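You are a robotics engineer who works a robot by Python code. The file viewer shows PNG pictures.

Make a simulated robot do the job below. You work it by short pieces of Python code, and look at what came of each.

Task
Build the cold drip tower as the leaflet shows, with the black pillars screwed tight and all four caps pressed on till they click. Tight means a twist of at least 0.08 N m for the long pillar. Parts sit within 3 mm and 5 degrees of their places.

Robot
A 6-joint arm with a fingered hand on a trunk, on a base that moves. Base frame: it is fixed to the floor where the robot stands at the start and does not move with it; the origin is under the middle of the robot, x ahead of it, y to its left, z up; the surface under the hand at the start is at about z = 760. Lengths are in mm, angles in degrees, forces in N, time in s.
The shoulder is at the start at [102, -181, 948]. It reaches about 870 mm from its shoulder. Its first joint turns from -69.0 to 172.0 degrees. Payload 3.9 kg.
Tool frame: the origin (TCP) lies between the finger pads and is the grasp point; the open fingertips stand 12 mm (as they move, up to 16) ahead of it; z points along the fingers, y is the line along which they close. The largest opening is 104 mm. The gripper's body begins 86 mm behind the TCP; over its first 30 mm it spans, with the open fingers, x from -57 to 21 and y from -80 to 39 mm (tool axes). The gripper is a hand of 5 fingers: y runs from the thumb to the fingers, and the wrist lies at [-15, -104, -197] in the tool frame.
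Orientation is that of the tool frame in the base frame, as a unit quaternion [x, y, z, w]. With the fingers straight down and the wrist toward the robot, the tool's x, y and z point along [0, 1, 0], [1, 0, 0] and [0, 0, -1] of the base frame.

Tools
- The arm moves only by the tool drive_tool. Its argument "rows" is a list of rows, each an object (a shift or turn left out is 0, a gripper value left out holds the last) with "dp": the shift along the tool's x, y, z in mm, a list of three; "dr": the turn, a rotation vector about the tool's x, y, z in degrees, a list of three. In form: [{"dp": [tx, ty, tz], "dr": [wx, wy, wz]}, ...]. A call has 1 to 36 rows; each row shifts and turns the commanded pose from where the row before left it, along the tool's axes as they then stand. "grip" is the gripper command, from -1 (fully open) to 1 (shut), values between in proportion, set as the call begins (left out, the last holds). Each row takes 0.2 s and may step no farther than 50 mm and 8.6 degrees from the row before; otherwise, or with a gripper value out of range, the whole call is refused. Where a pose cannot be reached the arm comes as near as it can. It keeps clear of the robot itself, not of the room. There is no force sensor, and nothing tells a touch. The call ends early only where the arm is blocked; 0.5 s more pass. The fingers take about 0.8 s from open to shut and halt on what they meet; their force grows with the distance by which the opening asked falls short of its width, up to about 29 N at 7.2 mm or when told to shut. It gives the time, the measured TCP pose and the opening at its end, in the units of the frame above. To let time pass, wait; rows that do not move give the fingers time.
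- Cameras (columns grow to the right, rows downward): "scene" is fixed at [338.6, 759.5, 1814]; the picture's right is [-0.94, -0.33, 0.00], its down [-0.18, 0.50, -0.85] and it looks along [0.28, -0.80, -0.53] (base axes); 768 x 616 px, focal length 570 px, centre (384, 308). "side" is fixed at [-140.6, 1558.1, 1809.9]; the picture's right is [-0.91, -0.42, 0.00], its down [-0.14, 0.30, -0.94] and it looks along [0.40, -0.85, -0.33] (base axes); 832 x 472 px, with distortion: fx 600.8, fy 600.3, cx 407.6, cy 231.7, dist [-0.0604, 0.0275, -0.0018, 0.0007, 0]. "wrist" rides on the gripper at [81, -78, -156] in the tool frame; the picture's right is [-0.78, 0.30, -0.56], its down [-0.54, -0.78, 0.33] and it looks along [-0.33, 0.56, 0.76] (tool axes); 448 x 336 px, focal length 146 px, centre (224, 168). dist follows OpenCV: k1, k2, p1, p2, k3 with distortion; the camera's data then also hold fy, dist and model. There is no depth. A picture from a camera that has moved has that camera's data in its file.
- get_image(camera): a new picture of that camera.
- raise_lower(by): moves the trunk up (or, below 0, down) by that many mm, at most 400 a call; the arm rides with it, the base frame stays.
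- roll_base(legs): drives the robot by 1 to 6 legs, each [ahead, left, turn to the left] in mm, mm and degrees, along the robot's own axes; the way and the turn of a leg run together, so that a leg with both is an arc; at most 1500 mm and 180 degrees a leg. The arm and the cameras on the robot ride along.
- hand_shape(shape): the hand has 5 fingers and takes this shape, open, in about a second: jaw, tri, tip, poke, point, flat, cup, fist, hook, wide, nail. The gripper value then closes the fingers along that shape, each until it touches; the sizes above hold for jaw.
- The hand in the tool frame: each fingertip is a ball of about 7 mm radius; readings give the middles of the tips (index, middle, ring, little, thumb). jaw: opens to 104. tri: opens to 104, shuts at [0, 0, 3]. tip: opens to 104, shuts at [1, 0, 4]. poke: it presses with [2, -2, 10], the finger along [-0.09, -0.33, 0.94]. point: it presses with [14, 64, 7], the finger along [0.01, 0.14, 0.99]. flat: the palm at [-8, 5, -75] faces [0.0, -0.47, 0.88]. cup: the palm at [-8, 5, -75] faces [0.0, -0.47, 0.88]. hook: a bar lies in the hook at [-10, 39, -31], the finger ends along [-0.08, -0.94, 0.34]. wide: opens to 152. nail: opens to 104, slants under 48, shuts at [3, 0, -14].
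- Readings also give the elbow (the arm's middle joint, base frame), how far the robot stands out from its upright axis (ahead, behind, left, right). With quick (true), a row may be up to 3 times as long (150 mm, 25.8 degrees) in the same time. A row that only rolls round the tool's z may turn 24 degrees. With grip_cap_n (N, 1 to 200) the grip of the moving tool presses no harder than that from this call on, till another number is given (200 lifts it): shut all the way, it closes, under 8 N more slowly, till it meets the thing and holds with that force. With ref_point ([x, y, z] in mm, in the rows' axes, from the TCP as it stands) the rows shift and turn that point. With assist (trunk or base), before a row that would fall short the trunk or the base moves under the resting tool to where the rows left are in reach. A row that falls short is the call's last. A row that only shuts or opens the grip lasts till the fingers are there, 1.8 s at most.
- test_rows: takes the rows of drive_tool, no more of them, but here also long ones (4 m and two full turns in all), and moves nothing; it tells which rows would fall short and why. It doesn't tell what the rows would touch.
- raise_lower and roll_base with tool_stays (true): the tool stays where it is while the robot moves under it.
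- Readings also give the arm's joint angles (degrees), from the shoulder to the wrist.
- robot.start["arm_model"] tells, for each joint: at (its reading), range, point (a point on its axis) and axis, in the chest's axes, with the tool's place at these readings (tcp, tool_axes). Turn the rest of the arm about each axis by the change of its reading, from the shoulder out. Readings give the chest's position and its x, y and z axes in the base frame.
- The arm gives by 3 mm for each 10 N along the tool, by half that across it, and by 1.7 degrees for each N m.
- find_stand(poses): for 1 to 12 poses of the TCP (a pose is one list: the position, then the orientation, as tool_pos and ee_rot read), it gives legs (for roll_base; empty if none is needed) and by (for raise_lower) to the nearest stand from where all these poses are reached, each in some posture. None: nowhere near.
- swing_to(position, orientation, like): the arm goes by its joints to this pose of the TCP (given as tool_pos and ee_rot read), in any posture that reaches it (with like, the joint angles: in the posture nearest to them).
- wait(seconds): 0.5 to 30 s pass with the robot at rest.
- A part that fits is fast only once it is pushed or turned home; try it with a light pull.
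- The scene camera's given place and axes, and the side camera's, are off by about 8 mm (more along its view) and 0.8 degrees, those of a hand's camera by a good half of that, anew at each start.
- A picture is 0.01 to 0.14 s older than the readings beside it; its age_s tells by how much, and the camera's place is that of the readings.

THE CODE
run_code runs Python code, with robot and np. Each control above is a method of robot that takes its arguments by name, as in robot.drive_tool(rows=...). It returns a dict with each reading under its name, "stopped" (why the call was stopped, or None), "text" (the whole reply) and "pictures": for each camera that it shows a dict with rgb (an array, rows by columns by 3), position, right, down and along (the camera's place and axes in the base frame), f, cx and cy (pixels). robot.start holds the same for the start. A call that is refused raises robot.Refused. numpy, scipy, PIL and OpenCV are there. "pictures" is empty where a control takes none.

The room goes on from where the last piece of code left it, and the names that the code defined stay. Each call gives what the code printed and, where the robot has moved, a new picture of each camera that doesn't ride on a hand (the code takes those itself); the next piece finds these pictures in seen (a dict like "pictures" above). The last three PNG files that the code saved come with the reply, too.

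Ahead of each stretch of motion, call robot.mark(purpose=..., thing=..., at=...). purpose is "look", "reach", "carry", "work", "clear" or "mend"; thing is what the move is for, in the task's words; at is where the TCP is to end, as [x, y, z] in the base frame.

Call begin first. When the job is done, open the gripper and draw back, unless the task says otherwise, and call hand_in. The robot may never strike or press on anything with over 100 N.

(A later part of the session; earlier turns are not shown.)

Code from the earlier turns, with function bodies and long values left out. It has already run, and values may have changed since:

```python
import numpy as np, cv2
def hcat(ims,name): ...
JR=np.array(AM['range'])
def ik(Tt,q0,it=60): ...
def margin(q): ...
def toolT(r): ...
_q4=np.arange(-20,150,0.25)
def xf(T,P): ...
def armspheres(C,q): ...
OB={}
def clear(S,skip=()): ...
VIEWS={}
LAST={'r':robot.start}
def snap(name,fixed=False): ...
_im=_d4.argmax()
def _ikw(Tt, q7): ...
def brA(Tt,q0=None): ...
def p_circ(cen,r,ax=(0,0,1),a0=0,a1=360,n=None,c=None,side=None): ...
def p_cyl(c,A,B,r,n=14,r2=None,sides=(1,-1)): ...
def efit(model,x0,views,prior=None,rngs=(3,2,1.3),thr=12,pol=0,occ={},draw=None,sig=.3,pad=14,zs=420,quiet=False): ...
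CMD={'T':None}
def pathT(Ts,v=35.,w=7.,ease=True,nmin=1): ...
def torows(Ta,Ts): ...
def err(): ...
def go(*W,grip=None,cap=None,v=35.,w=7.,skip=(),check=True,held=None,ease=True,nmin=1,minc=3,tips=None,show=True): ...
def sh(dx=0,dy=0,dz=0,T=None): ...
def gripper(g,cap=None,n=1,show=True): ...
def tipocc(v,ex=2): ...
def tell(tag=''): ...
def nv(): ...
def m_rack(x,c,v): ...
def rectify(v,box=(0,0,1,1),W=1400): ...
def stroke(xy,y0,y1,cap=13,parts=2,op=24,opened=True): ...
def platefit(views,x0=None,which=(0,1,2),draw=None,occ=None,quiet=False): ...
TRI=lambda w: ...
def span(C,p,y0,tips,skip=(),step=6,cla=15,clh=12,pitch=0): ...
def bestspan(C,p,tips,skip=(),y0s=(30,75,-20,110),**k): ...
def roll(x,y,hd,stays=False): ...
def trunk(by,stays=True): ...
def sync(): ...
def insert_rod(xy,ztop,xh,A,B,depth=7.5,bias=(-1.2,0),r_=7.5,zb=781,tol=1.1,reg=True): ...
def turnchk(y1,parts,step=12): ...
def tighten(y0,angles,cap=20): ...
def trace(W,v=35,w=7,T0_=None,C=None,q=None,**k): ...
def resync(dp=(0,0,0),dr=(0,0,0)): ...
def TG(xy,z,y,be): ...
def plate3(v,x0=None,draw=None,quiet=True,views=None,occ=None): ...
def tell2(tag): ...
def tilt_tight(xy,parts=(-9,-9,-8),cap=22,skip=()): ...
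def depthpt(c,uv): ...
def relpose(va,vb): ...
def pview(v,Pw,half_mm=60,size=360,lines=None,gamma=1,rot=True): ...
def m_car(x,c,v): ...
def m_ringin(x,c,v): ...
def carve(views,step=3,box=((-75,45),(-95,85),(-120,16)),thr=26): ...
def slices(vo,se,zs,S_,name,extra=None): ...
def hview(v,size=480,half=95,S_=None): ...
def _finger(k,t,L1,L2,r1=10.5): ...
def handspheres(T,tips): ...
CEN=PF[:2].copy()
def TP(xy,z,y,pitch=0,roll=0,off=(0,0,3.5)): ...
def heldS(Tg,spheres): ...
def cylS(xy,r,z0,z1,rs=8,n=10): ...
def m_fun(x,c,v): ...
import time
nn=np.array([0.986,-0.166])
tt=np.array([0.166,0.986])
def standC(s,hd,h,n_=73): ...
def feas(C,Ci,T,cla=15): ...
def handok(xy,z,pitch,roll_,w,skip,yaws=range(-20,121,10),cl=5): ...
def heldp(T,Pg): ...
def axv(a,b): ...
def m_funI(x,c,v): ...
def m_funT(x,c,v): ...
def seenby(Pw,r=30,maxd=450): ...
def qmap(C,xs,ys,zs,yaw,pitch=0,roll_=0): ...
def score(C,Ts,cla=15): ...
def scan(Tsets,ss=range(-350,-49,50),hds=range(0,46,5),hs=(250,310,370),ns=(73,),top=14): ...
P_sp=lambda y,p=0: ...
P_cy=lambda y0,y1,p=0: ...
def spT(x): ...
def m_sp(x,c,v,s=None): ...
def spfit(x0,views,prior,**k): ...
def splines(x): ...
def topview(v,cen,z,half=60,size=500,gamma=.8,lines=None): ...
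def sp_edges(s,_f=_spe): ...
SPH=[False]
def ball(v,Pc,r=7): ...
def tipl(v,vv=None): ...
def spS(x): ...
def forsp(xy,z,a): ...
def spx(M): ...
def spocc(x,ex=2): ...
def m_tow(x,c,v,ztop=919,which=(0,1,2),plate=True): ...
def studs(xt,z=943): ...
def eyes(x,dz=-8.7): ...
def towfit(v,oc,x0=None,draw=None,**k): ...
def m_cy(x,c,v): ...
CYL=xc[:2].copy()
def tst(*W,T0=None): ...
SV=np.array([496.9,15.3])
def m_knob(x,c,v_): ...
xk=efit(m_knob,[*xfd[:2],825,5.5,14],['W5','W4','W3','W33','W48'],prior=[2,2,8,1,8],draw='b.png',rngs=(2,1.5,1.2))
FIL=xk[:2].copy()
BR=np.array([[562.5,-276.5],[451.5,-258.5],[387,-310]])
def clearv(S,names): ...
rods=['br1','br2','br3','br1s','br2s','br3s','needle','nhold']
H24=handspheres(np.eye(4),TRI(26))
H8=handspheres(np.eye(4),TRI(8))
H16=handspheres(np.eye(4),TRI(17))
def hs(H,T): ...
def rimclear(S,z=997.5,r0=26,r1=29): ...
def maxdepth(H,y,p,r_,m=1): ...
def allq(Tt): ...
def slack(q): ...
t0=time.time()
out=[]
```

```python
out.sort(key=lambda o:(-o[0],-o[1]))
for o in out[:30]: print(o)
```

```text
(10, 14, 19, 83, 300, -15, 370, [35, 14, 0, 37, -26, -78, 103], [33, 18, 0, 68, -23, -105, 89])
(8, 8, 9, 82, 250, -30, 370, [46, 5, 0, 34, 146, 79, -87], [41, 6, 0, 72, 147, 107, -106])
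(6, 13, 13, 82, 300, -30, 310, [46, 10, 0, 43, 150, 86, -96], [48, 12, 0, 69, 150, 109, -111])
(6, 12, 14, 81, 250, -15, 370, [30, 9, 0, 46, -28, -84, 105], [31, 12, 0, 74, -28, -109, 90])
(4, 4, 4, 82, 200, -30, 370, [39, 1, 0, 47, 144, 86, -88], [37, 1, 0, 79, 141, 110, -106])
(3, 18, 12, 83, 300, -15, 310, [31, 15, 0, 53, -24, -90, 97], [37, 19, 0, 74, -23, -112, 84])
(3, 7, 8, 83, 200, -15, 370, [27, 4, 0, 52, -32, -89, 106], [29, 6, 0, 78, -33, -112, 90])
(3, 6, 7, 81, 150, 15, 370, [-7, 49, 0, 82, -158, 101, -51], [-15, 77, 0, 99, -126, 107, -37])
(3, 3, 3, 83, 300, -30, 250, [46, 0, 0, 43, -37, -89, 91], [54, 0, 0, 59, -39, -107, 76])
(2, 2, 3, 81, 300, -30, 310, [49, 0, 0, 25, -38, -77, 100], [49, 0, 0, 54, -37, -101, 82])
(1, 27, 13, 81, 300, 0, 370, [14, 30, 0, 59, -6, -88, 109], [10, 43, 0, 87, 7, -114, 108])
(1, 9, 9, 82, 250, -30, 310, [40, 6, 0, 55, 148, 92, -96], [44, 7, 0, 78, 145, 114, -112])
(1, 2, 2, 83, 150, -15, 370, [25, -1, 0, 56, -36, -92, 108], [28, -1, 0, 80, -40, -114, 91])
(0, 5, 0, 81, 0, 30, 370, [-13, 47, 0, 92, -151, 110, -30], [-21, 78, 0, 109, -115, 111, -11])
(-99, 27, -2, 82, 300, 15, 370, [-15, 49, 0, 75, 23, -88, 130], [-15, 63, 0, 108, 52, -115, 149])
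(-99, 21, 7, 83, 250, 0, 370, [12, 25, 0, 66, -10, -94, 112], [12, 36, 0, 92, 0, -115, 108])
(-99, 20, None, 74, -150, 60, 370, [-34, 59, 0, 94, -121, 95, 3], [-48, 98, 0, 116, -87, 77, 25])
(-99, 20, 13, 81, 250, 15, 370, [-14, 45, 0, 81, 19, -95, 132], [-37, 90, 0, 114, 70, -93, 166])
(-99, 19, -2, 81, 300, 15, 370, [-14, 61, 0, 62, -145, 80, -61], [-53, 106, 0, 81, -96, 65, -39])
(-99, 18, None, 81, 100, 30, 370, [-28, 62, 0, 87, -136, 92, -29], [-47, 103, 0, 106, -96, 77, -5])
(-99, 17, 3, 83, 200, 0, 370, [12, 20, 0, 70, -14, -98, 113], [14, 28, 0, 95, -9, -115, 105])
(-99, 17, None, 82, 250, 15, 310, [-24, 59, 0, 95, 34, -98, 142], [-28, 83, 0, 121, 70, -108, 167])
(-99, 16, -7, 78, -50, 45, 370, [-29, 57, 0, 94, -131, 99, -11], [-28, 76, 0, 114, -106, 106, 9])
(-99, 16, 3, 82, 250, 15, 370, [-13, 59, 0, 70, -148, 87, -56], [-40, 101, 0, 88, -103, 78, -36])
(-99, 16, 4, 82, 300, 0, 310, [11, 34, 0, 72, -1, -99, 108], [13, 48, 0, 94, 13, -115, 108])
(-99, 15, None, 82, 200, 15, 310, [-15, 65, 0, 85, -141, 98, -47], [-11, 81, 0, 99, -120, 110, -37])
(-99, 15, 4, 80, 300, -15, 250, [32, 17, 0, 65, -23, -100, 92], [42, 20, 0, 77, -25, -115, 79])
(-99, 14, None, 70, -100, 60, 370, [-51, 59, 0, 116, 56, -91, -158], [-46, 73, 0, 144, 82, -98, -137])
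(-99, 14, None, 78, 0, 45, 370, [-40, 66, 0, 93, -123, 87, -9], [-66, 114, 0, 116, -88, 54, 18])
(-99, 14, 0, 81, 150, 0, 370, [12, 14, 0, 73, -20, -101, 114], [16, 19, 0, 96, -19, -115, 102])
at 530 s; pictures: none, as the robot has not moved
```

```python
H22=handspheres(np.eye(4),TRI(23))
cand=[]
for y in range(-130,-84,5):
    for p in range(-20,16,5):
        for r_ in range(-10,16,5):
            c,n=min(clearv(hs(H22,TP(FIL,820+dz,y,p,r_)),rods) for dz in (0,25,50))
            if c>=7: cand.append((y,p,r_,round(float(c),1),float(maxdepth(H16,y,p,r_))))
print(cand)
cand2=[]
for y in range(-20,121,5):
    for p in range(-30,51,5):
        for r_ in range(-30,21,5):
            c,n=min(clearv(hs(H22,TP(FIL,820+dz,y,p,r_)),rods) for dz in (0,25,50))
            if c>=5: cand2.append((y,p,r_,round(float(c),1)))
print(cand2)
t0=time.time(); out=[]
for (y,p,r_) in ((-120,0,0),(-115,0,0),(-110,-10,0)):
  for n_ in (73,20):
    for s in range(100,351,50):
      for hd in range(-20,21,10):
        for h in (310,370):
            C=standC(s,hd,h,n_); Ci=np.linalg.inv(C); qs=[q for q in allq(Ci@TP(FIL,819,y,p,r_)) if q[5]<0 and slack(q)>0]
            for q in qs:
                q2,ok=ik(Ci@TP(FIL,875,y,p,r_),q,25); q3,ok3=ik(Ci@TP(FIL,930,y+15,p,r_),q2,25)
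                out.append((round(min(slack(q),slack(q2) if ok else -99,slack(q3) if ok3 else -99)),(y,p,r_),n_,s,hd,h,q.round().astype(int).tolist(),q3.round().astype(int).tolist()))
out.sort(key=lambda o:-o[0])
for s in range(100,351,50):
    for o in [o for o in out if o[3]==s][:3]: print(o)
```

```text
[(-130, -10, -5, 8.0, -9.0), (-130, -5, -5, 9.1, -7.0), (-130, -5, 0, 8.8, -8.0), (-130, 0, -5, 8.0, -5.0), (-130, 0, 0, 7.1, -6.0), (-125, -5, -5, 8.6, -7.0), (-125, -5, 0, 8.1, -8.0), (-125, 0, -5, 7.6, -5.0), (-125, 0, 0, 9.5, -6.0), (-125, 0, 5, 8.2, -7.0), (-120, -5, -5, 8.2, -7.0), (-120, 0, -5, 7.3, -5.0), (-120, 0, 0, 9.9, -6.0), (-115, -20, -5, 7.2, -11.0), (-115, -15, -5, 7.1, -11.0), (-115, -10, -5, 7.9, -9.0), (-115, -5, -5, 7.3, -7.0), (-115, 0, -5, 7.2, -5.0), (-115, 0, 0, 8.2, -6.0), (-115, 5, -5, 7.5, -4.0), (-115, 5, 0, 8.0, -4.0), (-110, -20, -5, 8.4, -11.0), (-110, -15, -5, 8.8, -11.0), (-110, -10, -5, 7.1, -9.0), (-105, -20, -5, 8.0, -11.0), (-105, -20, 0, 10.4, -11.0), (-105, -15, 0, 8.5, -11.0), (-100, -20, 0, 12.2, -11.0), (-100, -15, 0, 9.8, -11.0), (-95, -20, 0, 11.2, -11.0), (-95, -20, 5, 9.6, -11.0), (-95, -15, 0, 8.7, -11.0), (-90, -20, 0, 9.1, -11.0), (-90, -20, 5, 9.7, -11.0), (-90, -15, 0, 7.7, -11.0), (-85, -20, 5, 7.4, -11.0), (-85, -20, 10, 8.2, -11.0)]
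[(20, 45, 10, 5.3), (20, 50, 10, 6.4), (25, 50, 5, 7.1), (25, 50, 10, 6.4), (30, 50, 5, 6.0), (35, 50, 0, 6.1), (40, 50, -5, 6.9), (45, -30, -5, 5.6), (45, 45, -10, 5.4), (45, 50, -10, 5.1), (50, -30, -5, 7.0), (50, -30, 0, 6.0), (50, -25, -5, 5.2), (50, 50, -10, 6.4), (55, -30, -5, 5.5), (55, -30, 0, 8.6), (55, -30, 5, 7.3), (55, -30, 10, 5.6), (55, -25, 0, 5.6), (55, 45, -15, 6.9), (55, 50, -15, 7.4), (60, -30, 0, 5.5), (60, -30, 5, 6.5), (60, -30, 10, 7.6), (60, -30, 15, 6.7), (60, -25, 0, 5.5), (60, -25, 5, 6.5), (60, -25, 10, 5.6), (60, 45, -15, 6.1), (60, 50, -15, 7.1), (65, -30, 15, 5.6), (65, -25, 15, 5.5), (65, 45, -20, 5.5), (65, 45, -15, 5.7), (65, 50, -20, 9.5), (65, 50, -15, 5.9), (70, 45, -20, 6.5), (70, 50, -25, 6.3), (70, 50, -20, 8.6), (75, 45, -25, 6.5), (75, 45, -20, 5.7), (75, 50, -25, 9.7), (75, 50, -20, 7.8), (80, 45, -30, 5.9), (80, 45, -25, 7.5), (80, 50, -30, 7.9), (80, 50, -25, 10.5), (80, 50, -20, 5.7), (85, 40, -30, 5.7), (85, 45, -30, 8.1), (85, 50, -30, 10.6), (85, 50, -25, 7.1), (90, 40, -30, 5.1), (90, 45, -30, 6.8), (90, 50, -30, 8.9), (95, 50, -30, 5.5)]
(8, (-115, 0, 0), 20, 100, 0, 370, [21, 7, 0, 61, -27, -96, 112], [18, 9, 0, 87, -29, -107, 89])
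(7, (-110, -10, 0), 20, 100, 20, 370, [-10, 37, 0, 91, 17, -99, 130], [-31, 73, 0, 115, 45, -90, 144])
(6, (-120, 0, 0), 20, 100, 0, 370, [23, 7, 0, 58, -26, -98, 116], [19, 9, 0, 84, -29, -109, 93])
(10, (-110, -10, 0), 73, 150, -10, 370, [16, 8, 0, 72, -19, -92, 97], [16, 11, 0, 94, -17, -105, 77])
(10, (-110, -10, 0), 73, 150, 10, 370, [-8, 32, 0, 92, 9, -98, 121], [-20, 57, 0, 116, 30, -101, 125])
(9, (-115, 0, 0), 20, 150, 0, 370, [21, 13, 0, 59, -23, -94, 110], [16, 17, 0, 86, -21, -106, 89])
(16, (-110, -10, 0), 20, 200, 10, 370, [3, 36, 0, 75, 11, -91, 113], [-10, 55, 0, 100, 29, -97, 112])
(15, (-110, -10, 0), 20, 200, -10, 370, [30, 12, 0, 51, -17, -83, 96], [26, 15, 0, 77, -13, -98, 76])
(13, (-110, -10, 0), 20, 200, 0, 370, [18, 23, 0, 64, -5, -89, 102], [13, 31, 0, 88, 3, -102, 88])
(19, (-110, -10, 0), 20, 250, -10, 370, [33, 16, 0, 43, -14, -78, 94], [28, 21, 0, 72, -7, -94, 75])
(18, (-110, -10, 0), 20, 250, 0, 370, [20, 27, 0, 58, -1, -84, 99], [13, 37, 0, 84, 10, -97, 87])
(17, (-115, 0, 0), 73, 250, -10, 370, [22, 14, 0, 57, -23, -86, 101], [17, 20, 0, 85, -18, -98, 81])
(23, (-110, -10, 0), 73, 300, 0, 370, [8, 36, 0, 67, 9, -83, 101], [-4, 53, 0, 92, 27, -91, 97])
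(23, (-110, -10, 0), 20, 300, 0, 370, [24, 31, 0, 48, 2, -78, 95], [13, 43, 0, 77, 14, -92, 85])
(21, (-115, 0, 0), 73, 300, -10, 370, [26, 19, 0, 49, -20, -81, 100], [18, 26, 0, 80, -12, -94, 81])
(25, (-115, 0, 0), 73, 350, 0, 370, [15, 34, 0, 52, -3, -79, 103], [-1, 50, 0, 84, 13, -90, 97])
(23, (-110, -10, 0), 73, 350, 0, 370, [12, 39, 0, 56, 12, -77, 96], [-4, 57, 0, 84, 31, -84, 93])
(22, (-120, 0, 0), 73, 350, 0, 370, [18, 33, 0, 48, -4, -81, 106], [2, 48, 0, 82, 11, -93, 99])
at 530 s; pictures: none, as the robot has not moved
```

```python
def score(C,Ts,cla=15):
    Ci=np.linalg.inv(C); w=1e9; cl=1e9
    for T in Ts:
        q=brA(Ci@T)
        if q is None: return -99,0
        w=min(w,slack(q) if q[5]<0 else -50); cl=min(cl,clear(armspheres(C,q))[0])
    return w,cl
P_sv=lambda y0,y1,p=0:[TP(SV,772,y0,p),TP(SV,900,y0,p),TP((600,-150),1000,(y0+y1)/2,p),TP(CEN,1040,y1,p),TP(CEN,1005,y1,p)]
o2=scan([[P_cy(a,b) for a,b in ((20,20),(33,20),(33,33))]],ss=range(-175,1,25),hds=range(20,41,5),hs=(310,370),top=10)
print([ (y,int(clear(handspheres(TP(SV,772,y),TRI(76)),('table',))[0])) for y in range(0,131,10)])
o3=scan([[P_sv(a,b) for a,b in ((50,20),(70,20),(90,20),(70,40))]],ss=range(-175,1,25),hds=range(20,41,5),hs=(310,370),top=10)
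```

```text
(14, 73, -50, 30, 370, [(13, 108)])
(13, 73, -25, 25, 310, [(13, 87)])
(11, 73, -75, 30, 310, [(11, 74)])
(10, 73, -125, 35, 310, [(9, 63)])
(10, 73, -75, 30, 370, [(10, 109)])
(10, 73, -25, 25, 370, [(10, 115)])
(10, 73, 0, 25, 310, [(9, 101)])
(9, 73, -125, 35, 370, [(8, 103)])
(9, 73, -50, 25, 310, [(8, 93)])
(8, 73, -100, 35, 370, [(8, 114)])
[(0, -7), (10, -10), (20, -10), (30, -6), (40, 2), (50, 12), (60, 11), (70, 8), (80, 7), (90, 9), (100, 10), (110, 8), (120, 3), (130, -1)]
(8, 73, -25, 30, 370, [(7, 41)])
(7, 73, 0, 25, 310, [(6, 40)])
(6, 73, -75, 35, 370, [(6, 40)])
(5, 73, -50, 30, 310, [(4, 40)])
(5, 73, -50, 30, 370, [(4, 41)])
(4, 73, -100, 35, 370, [(3, 40)])
(3, 73, -25, 25, 310, [(2, 40)])
(3, 73, -25, 25, 370, [(2, 42)])
(2, 73, -100, 35, 310, [(1, 39)])
(2, 73, 0, 25, 370, [(2, 67)])
at 530 s; pictures: none, as the robot has not moved
```

```python
_go=go
def go(*W,test=True,v=35.,w=7.,ease=True,nmin=1,**k):
    if test:
        r=robot.test_rows(rows=torows(CMD['T'],pathT([CMD['T']]+list(W),v,w,ease,nmin)))
        if 'would fall short' in r['text'] and 'would fall short: none' not in r['text'].lower():
            print(r['text']); raise RuntimeError('would fall short')
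    r=_go(*W,v=v,w=w,ease=ease,nmin=nmin,**k)
    if 'out of reach' in r['text']: print(r['text']); sync(); raise RuntimeError('fell short')
    return r
print(robot.test_rows(rows=[{'dp':[0,0,-5]}])['text'])
p=73*nn-50*tt
roll(p[0],p[1],30,stays=True); trunk(60,stays=True); sync()
trace([TP(CYL,900,30),TP(CYL,858,30)],skip=('cyl',))
```

```text
every row is in reach
fingertips at the last pose, as now bent (base frame): [[645.0, -62.0, 924.0], [655.0, -76.0, 924.0], [619.0, -120.0, 983.0], [624.0, -130.0, 990.0], [571.0, -121.0, 925.0]]
rolled t 532.0 [60.8, -61.0, 30.2] [609.9, -95.6, 924.2] err [ 0.  -0.1 -0.3] [0.1 0.2 0.5] 
trunk t 533.7 [-453.0, 4.0] [609.5, -94.8, 923.1] err [-0.4  0.7 -1.4] [0.  0.3 0.5] 
sim: n 4 ik True margin 34 elbow 100 arm 110 br2s hand 25 globe  qend [2.0, 11.0, 0.0, 100.0, 10.0, -65.0, 2.0]
   [(15, 108, -73), (10, 101, -66)]
at 534 s; pictures: scene, side
```

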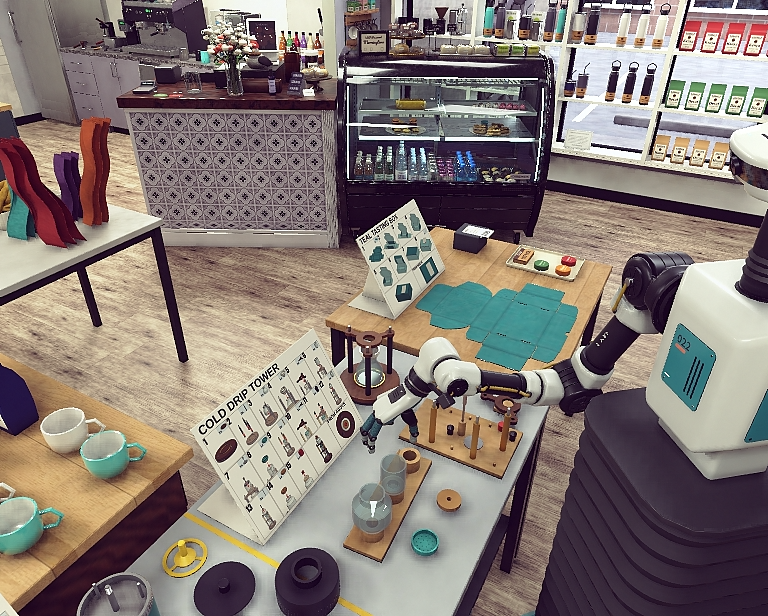

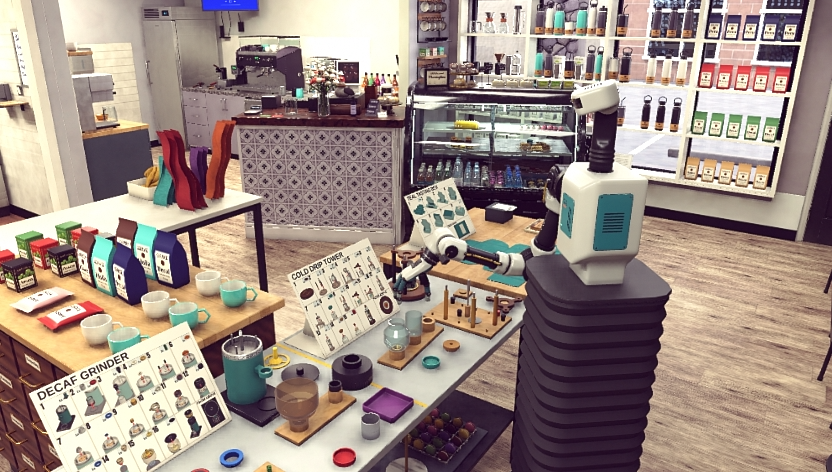

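```python
go(TP(CYL,893,28),v=25,skip=('cyl',))
v=nv(); snap(v,True)
def m_cy2(x,c,v,H=69.3,R=28.8,ri=25.9):
    ax=axv(x[3],x[4]); top=np.array(x[:3])
    return [p_circ(top,ri,ax,c=c,side='far',a1=85,n=24),p_cyl(c,top-ax*(H-3),top-ax*6,R,16),p_circ(top-ax*H,R,ax,c=c,side='near',a1=75,n=20)]
x_=efit(m_cy2,[*CYL,872.8,0,0],[v],prior=[5,5,1,.3,.3],draw='a.png',rngs=(2.5,1.6,1.2),thr=8,occ={v:tipocc(v)}); tell()
```

```text
sim: n 2 ik True margin 34 elbow 106 arm 117 br3s hand 31 globe  qend [2.0, 11.0, 0.0, 106.0, 8.0, -71.0, 5.0]
t 535.2 pos [603.1, -78.2, 897.2] ypr [28.2, 0.4, 0.1] err [1.9, 1.7, 0.7] [0.2, -0.3, 0.2] open 81.3
[601.9, -79.62, 873.56, 0.32, -0.07] sd [0.81, 0.32, 0.9, 0.6, 0.31] {'W112': (76, 0.08)}
 t 535.2 [603.1, -78.2, 897.2] yaw 28.2 err [1.9, 1.7, 0.7] 0.15 open 81.3 [[8.4, 47.2, 3.9], [-8.0, 46.9, 3.4], [0.3, -48.0, 2.3]]
at 535 s; pictures: scene, side, a.png
```

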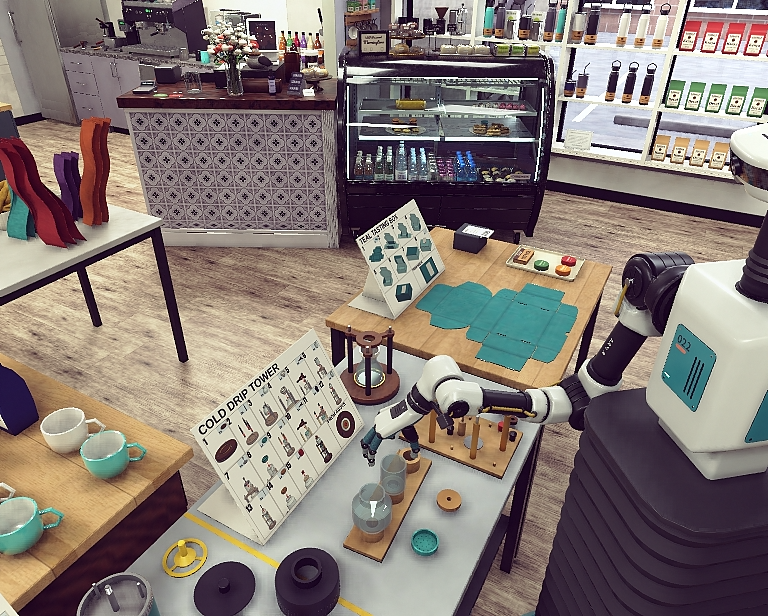

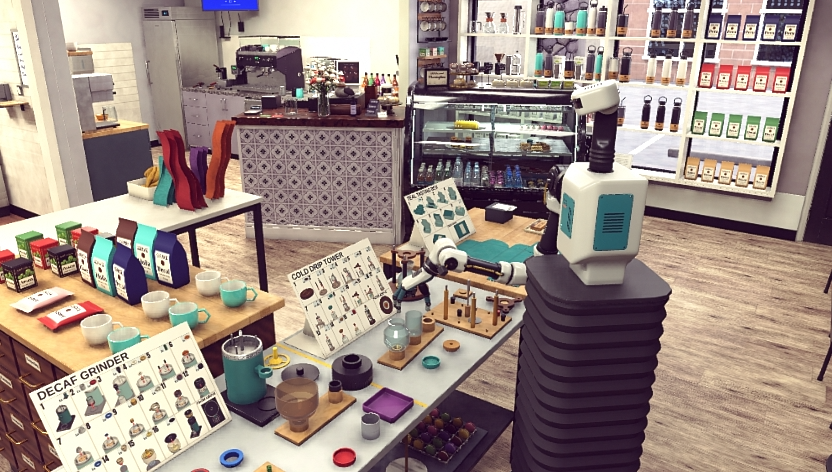

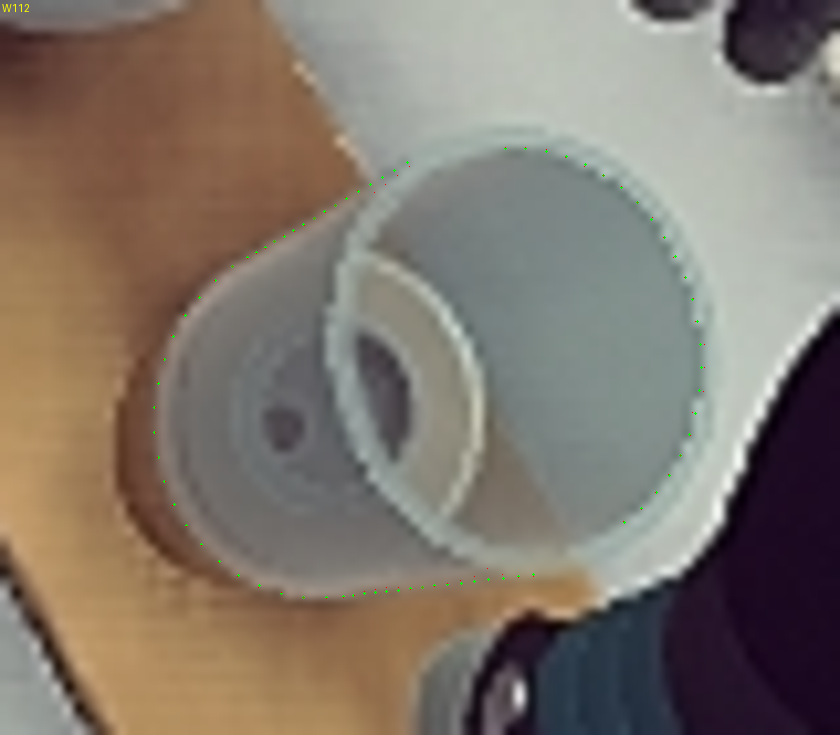

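```python
resync((1.5,1.5,0),(0.2,-0.3,0.2)); CYL=np.array([601.7,-79.6]); yv=np.array([np.cos(np.radians(28)),np.sin(np.radians(28))])
go(TP(CYL+yv*1.2,862,28),v=20,skip=('cyl',),show=False); tell('down')
gripper(1,cap=12,show=False); tell('grip')
v=nv(); snap(v,True); Tg=toolT(LAST['r'])
xg=efit(m_cy2,[*CYL,873,0,0],[v],prior=[2,2,1,1,1],draw='a.png',rngs=(2.5,1.6,1.2),thr=8,occ={v:tipocc(v)})
OB.pop('cyl'); OB['cylh']=(*CYL,24,802)
HC=heldS(Tg,cylS(xg[:2],29,803,873)+[[*xg[:2],795,15],[*xg[:2],780,9],[*xg[:2],772,6]])
W=[sh(dz=25),sh(dz=60),TP([650,-180],985,25),TP([735,-340],1048,22),TP(CEN+yv*1.2,1035,20)]
trace(W,held=HC,skip=('cylh',))
```

```text
down t 536.1 [603.6, -79.7, 864.9] yaw 27.7 err [0.8, -0.7, -0.6] -0.26 open 81.3 [[8.4, 47.2, 3.9], [-8.0, 46.9, 3.4], [0.3, -48.0, 2.3]]
grip t 537.9 [603.9, -79.9, 865.0] yaw 27.7 err [1.1, -0.9, -0.5] -0.26 open 53.0 [[8.4, 32.9, 4.3], [-7.6, 30.7, 4.5], [-0.1, -38.4, 2.7]]
[604.69, -78.54, 873.28, 4.85, -0.0] sd [1.62, 0.49, 1.32, 1.3, 0.51] {'W113': (52, 0.14)}
sim: n 16 ik True margin 30 elbow 55 arm 120 br3s hand 29 globe held 12 sp1 qend [30.0, 60.0, 0.0, 55.0, 63.0, -64.0, -22.0]
   [(10, 103, -68), (15, 112, -78), (32, 113, -76), (49, 111, -68), (68, 107, -55), (82, 98, -42), (72, 83, -53), (61, 60, -63)]
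at 538 s; pictures: scene, side, a.png
```

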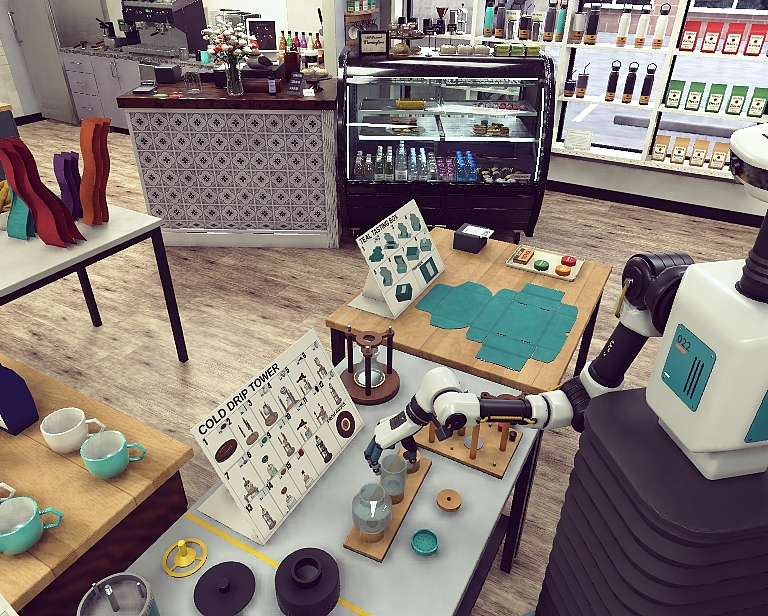

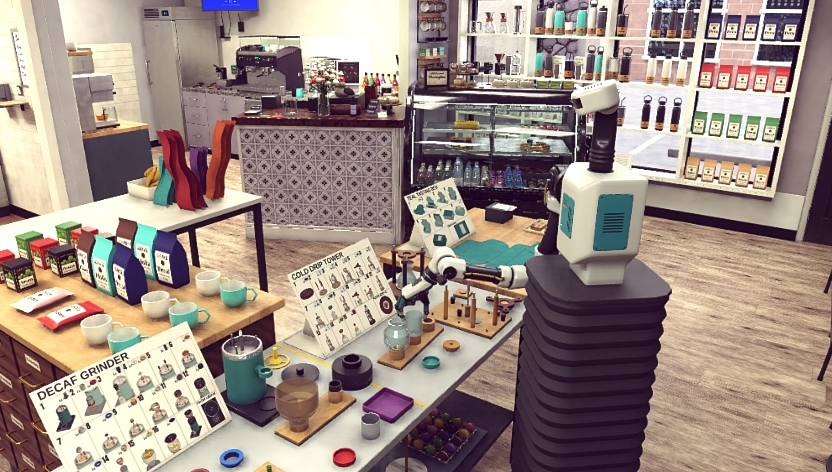

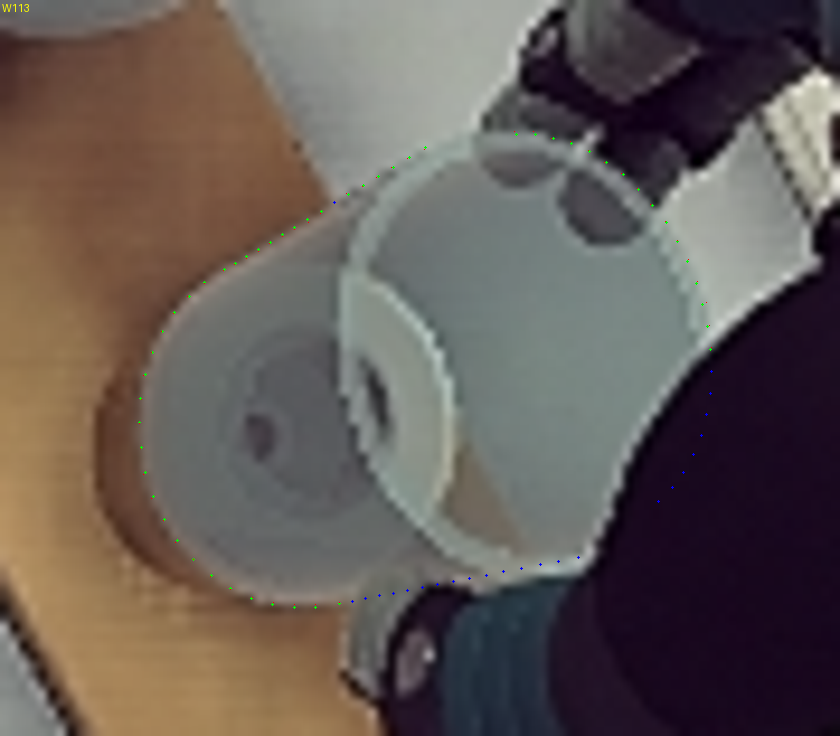

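```python
robot.mark(purpose='carry',thing='glass chamber',at=[796,-442,990])
W=[sh(dz=25),sh(dz=60),TP([670,-175],985,25),TP([765,-335],1045,22),TP(CEN+yv*2,1032,20)]
trace(W,held=HC,skip=('cylh',))
go(*W,held=HC,skip=('cylh',),v=40)
v=nv(); snap(v,True); T=toolT(LAST['r'])
def m_cy3(x,c,v,H=69.3,R=28.8,ri=25.9):
    ax=axv(x[3],x[4]); top=np.array(x[:3])
    L=[p_cyl(c,top-ax*(H-3),top-ax*6,R,16),p_circ(top-ax*H,R,ax,c=c,side='near',a1=75,n=20),p_circ(top,R,ax,c=c,side='far',a1=85,n=24)]
    if VIEWS[v][0]=='W': L+=[p_circ(top,ri,ax,n=48),p_circ(top,R,ax,c=c,side='near',a1=70,n=20)]
    return L
xg=efit(m_cy3,[*CYL,873,0,0],['W113'],prior=[2,2,1,2,2],draw='b.png',rngs=(1.3,1.1,1),thr=6,occ={'W113':tipocc('W113')})
c0=heldp(T,xg[:3]); print(c0)
xh=efit(m_cy3,[*c0,0,0],[v],prior=[2,2,1,3,3],draw='c.png',rngs=(1.5,1.1,1),thr=6,occ={v:tipocc(v)})
hcat([pview(k,[*CEN,985],75,520,gamma=.8) for k in (v,v+'S',v+'D')],'a.png')
```

```text
sim: n 16 ik True margin 32 elbow 54 arm 118 br3s hand 29 globe held 9 sp1 qend [30.0, 60.0, 0.0, 54.0, 63.0, -64.0, -22.0]
   [(10, 103, -68), (15, 111, -78), (29, 110, -77), (43, 106, -72), (54, 100, -67), (60, 90, -64), (62, 77, -63), (60, 58, -64)]
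sim: n 14 ik True margin 32 elbow 54 arm 116 br3s hand 29 globe held 7 pAs qend [30.0, 60.0, 0.0, 54.0, 63.0, -64.0, -22.0]
t 541.9 pos [795.4, -443.2, 1035.8] ypr [19.8, -0.5, -0.3] err [-1.9, -2.1, 0.3] [-0.5, 0.3, -0.2] open 48.2
[602.91, -78.86, 870.37, 2.43, -0.04] sd [0.62, 0.25, 0.77, 0.42, 0.31] {'W113': (93, 0.15)}
[ 794.6 -442.  1041.2]
[793.93, -440.85, 1043.05, -0.76, 0.77] sd [0.38, 0.18, 0.62, 0.25, 0.26] {'W114': (101, 0.13)}
at 542 s; pictures: scene, side, b.png, c.png, a.png
```

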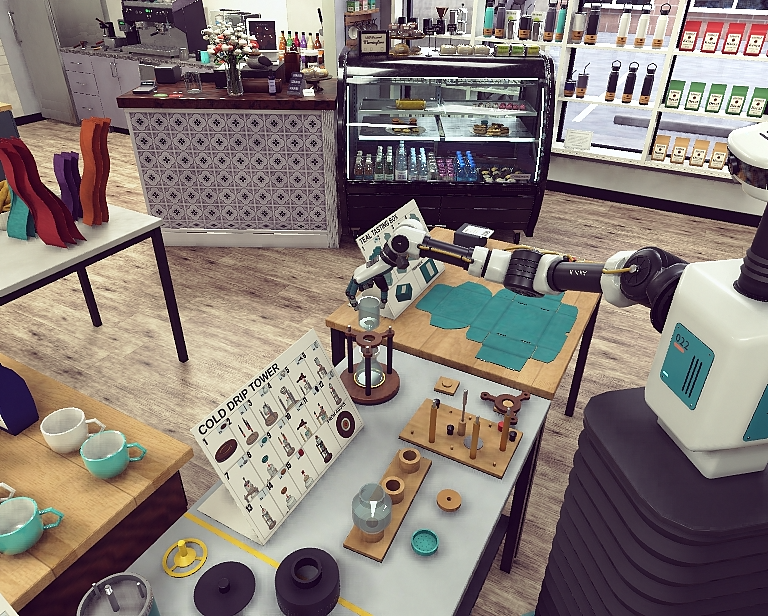

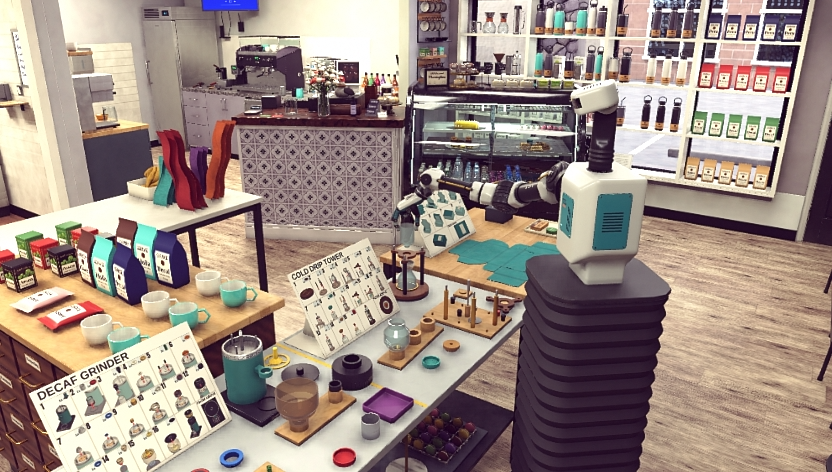

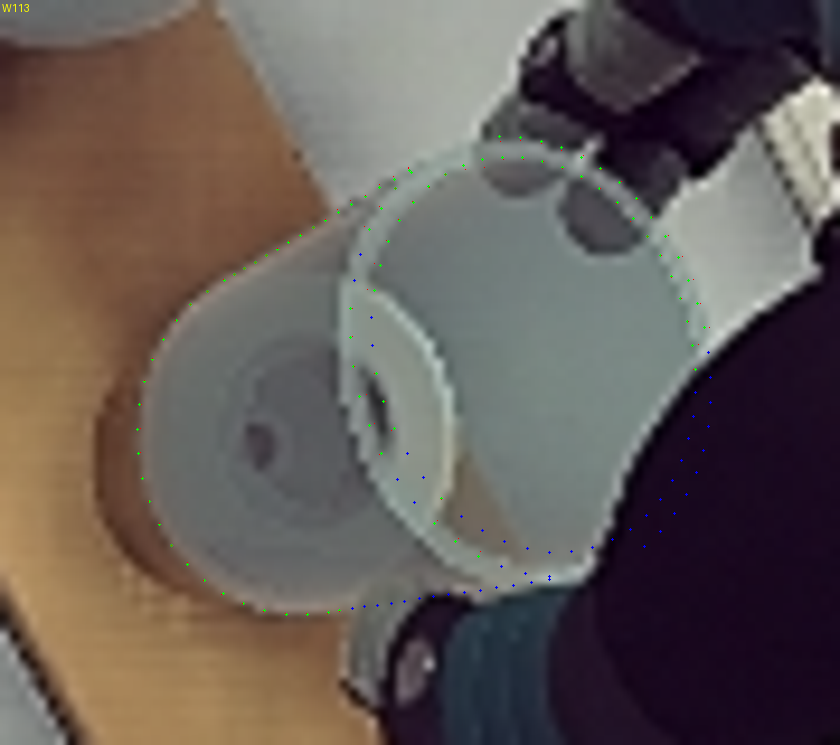

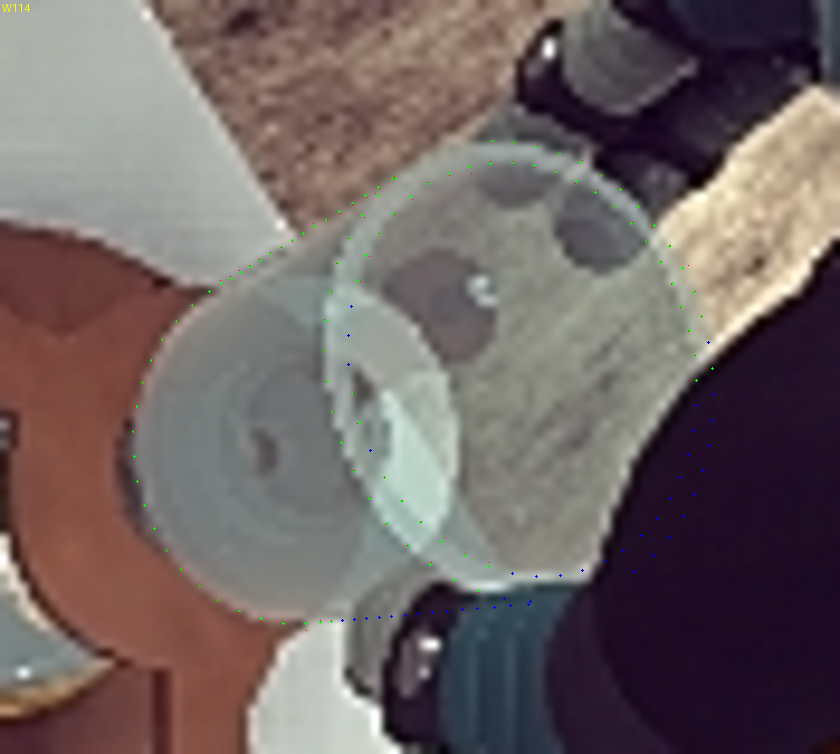

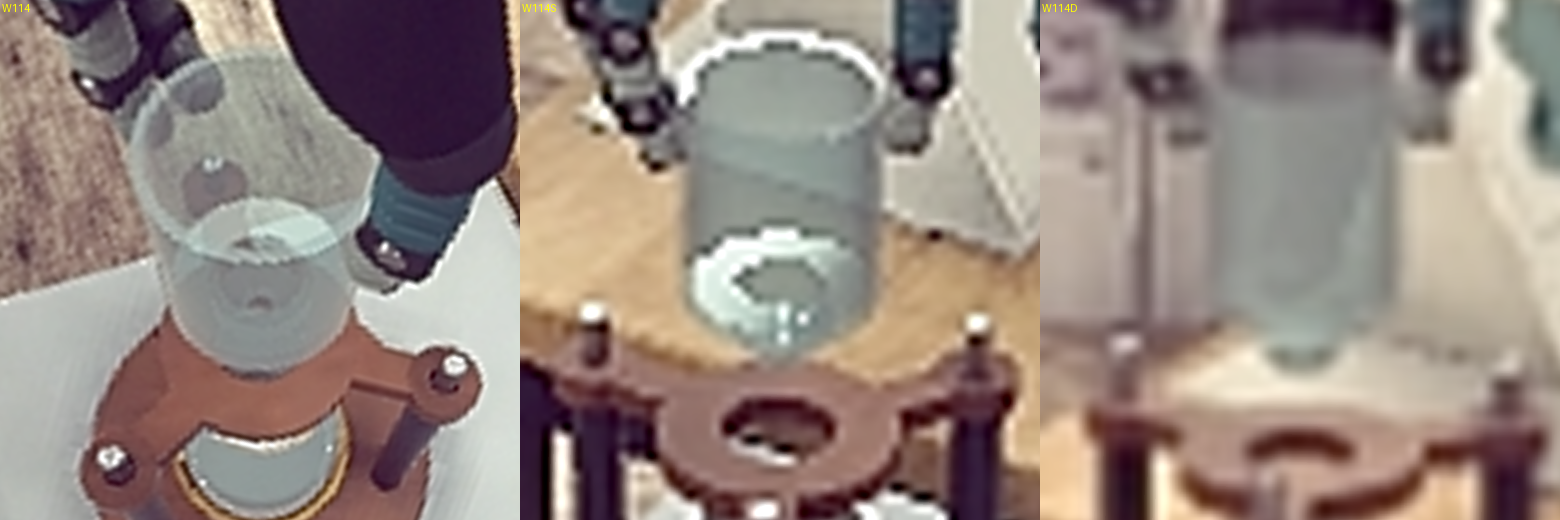

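```python
def cylocc(top,R=31,H=70): return np.array([[top[0],top[1],z,R] for z in np.arange(top[2]-H+8,top[2]+1,10)])
SPH[0]=False
xsp=spfit([*CEN,927.8,-12.3,0,0],[v],[4,4,.3,1,.1,.1],occ={v:np.vstack([tipocc(v),cylocc(xh[:3])])},draw='a.png')
B=xh[:3]-axv(xh[3],xh[4])*75; d=xsp[:2]-B[:2]; print('collar',B.round(1),'shift',d.round(1))
p0=np.array(LAST['r']['tool_pos'])
go(sh(d[0],d[1],-12),sh(d[0],d[1],-33),v=12,check=False,show=False); tell('spout in')
v=nv(); snap(v,True); T=toolT(LAST['r'])
xh=efit(m_cy3,[*(xh[:3]+T[:3,3]-p0),xh[3],xh[4]],[v],prior=[2,2,1,3,3],rngs=(1.5,1.1,1),thr=6,occ={v:tipocc(v)})
xsp=spfit([*xsp[:2],927.8,-12.3,0,0],[v],[4,4,.3,1,.1,.1],occ={v:np.vstack([tipocc(v),cylocc(xh[:3])])})
B=xh[:3]-axv(xh[3],xh[4])*75; d=xsp[:2]-B[:2]; print('collar',B.round(1),'shift',d.round(1))
hcat([pview(k,[*CEN,960],65,520,gamma=.8) for k in (v,v+'S',v+'D')],'b.png')
```

```text
[796.1, -442.43, 925.0, -12.33, -0.02, -0.0] sd [0.25, 0.28, 0.81, 0.22, 0.15, 0.15] {'W114': (81, 0.17)}
collar [ 794.9 -441.9  968.1] shift [ 1.2 -0.6]
spout in t 543.0 [797.7, -443.7, 1001.5] yaw 19.6 err [-0.8, -2.0, -1.0] -0.37 open 48.2 [[8.2, 29.9, 3.8], [-7.7, 28.8, 4.2], [0.0, -36.1, 3.0]]
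[794.55, -442.76, 1010.59, -0.84, 0.77] sd [0.39, 0.18, 0.64, 0.24, 0.24] {'W115': (96, 0.12)}
[795.69, -443.06, 925.96, -12.22, -0.01, -0.0] sd [0.21, 0.21, 0.61, 0.19, 0.15, 0.15] {'W115': (79, 0.15)}
collar [ 795.7 -443.8  935.6] shift [0.  0.7]
at 543 s; pictures: scene, side, a.png, b.png
```

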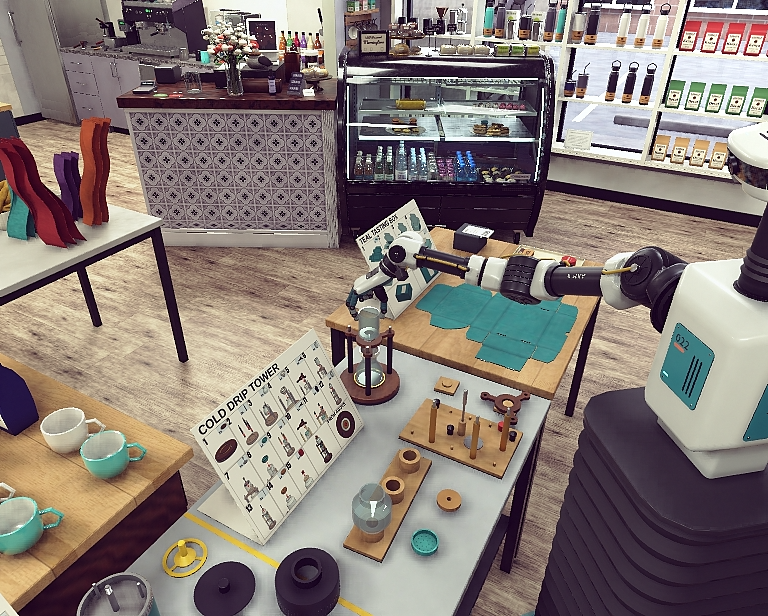

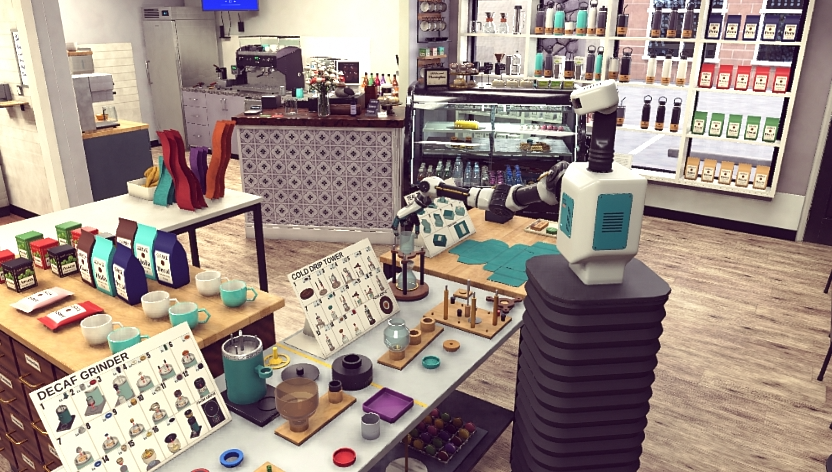

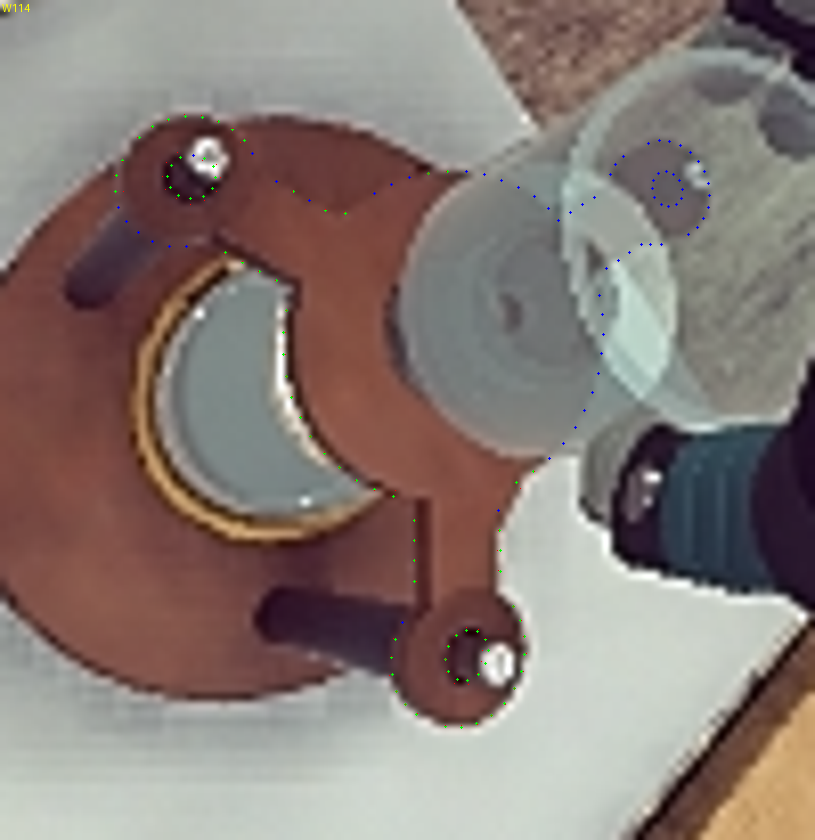

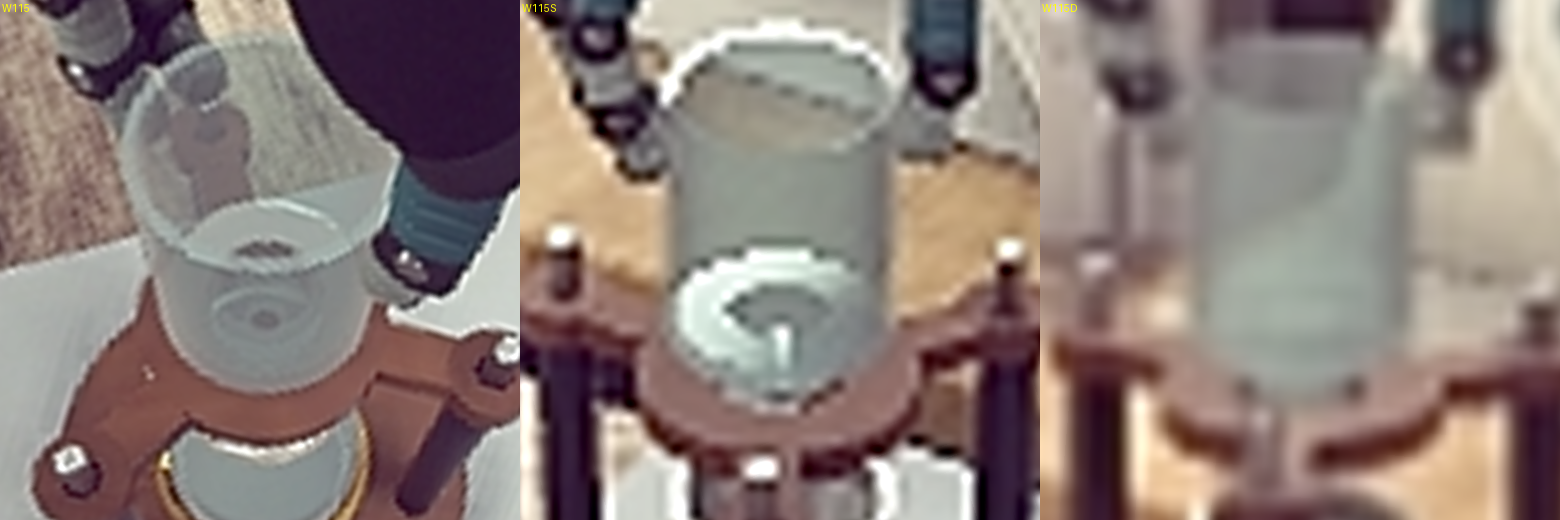

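```python
e0=err()[0][2]; p0=np.array(LAST['r']['tool_pos'])
go(sh(0.3,0.5,-4),sh(0.3,0.5,-14.5),v=6,check=False,show=False); tell('down')
for i in range(3):
    if err()[0][2]-e0>1.5: break
    go(sh(dz=-2),v=5,check=False,show=False); tell()
v=nv(); snap(v,True); T=toolT(LAST['r'])
xh2=efit(m_cy3,[*(xh[:3]+T[:3,3]-p0),xh[3],xh[4]],[v],prior=[2,2,1,3,3],rngs=(1.5,1.1,1),thr=6,occ={v:tipocc(v)})
xsp=spfit([*xsp[:2],927.8,-12.3,0,0],[v],[4,4,.3,1,.1,.1],occ={v:np.vstack([tipocc(v),cylocc(xh2[:3])])})
hcat([pview(k,[*CEN,960],65,520,gamma=.8) for k in (v,v+'S',v+'D')],'b.png')
```

```text
down t 544.1 [798.8, -443.9, 988.1] yaw 19.6 err [0.0, -2.7, 0.1] -0.37 open 48.1 [[8.2, 29.9, 3.8], [-7.7, 28.8, 4.2], [0.0, -36.1, 3.0]]
 t 544.5 [798.7, -443.9, 987.7] yaw 19.7 err [-0.1, -2.7, 1.7] -0.30 open 48.1 [[8.2, 29.9, 3.8], [-7.7, 28.8, 4.2], [0.0, -36.1, 3.0]]
[796.32, -443.41, 998.19, -0.19, -0.13] sd [0.39, 0.18, 0.64, 0.27, 0.24] {'W116': (98, 0.12)}
[796.17, -443.87, 927.8, -12.39, -0.0, 0.0] sd [0.16, 0.19, 0.34, 0.18, 0.15, 0.15] {'W116': (73, 0.13)}
at 545 s; pictures: scene, side, b.png
```

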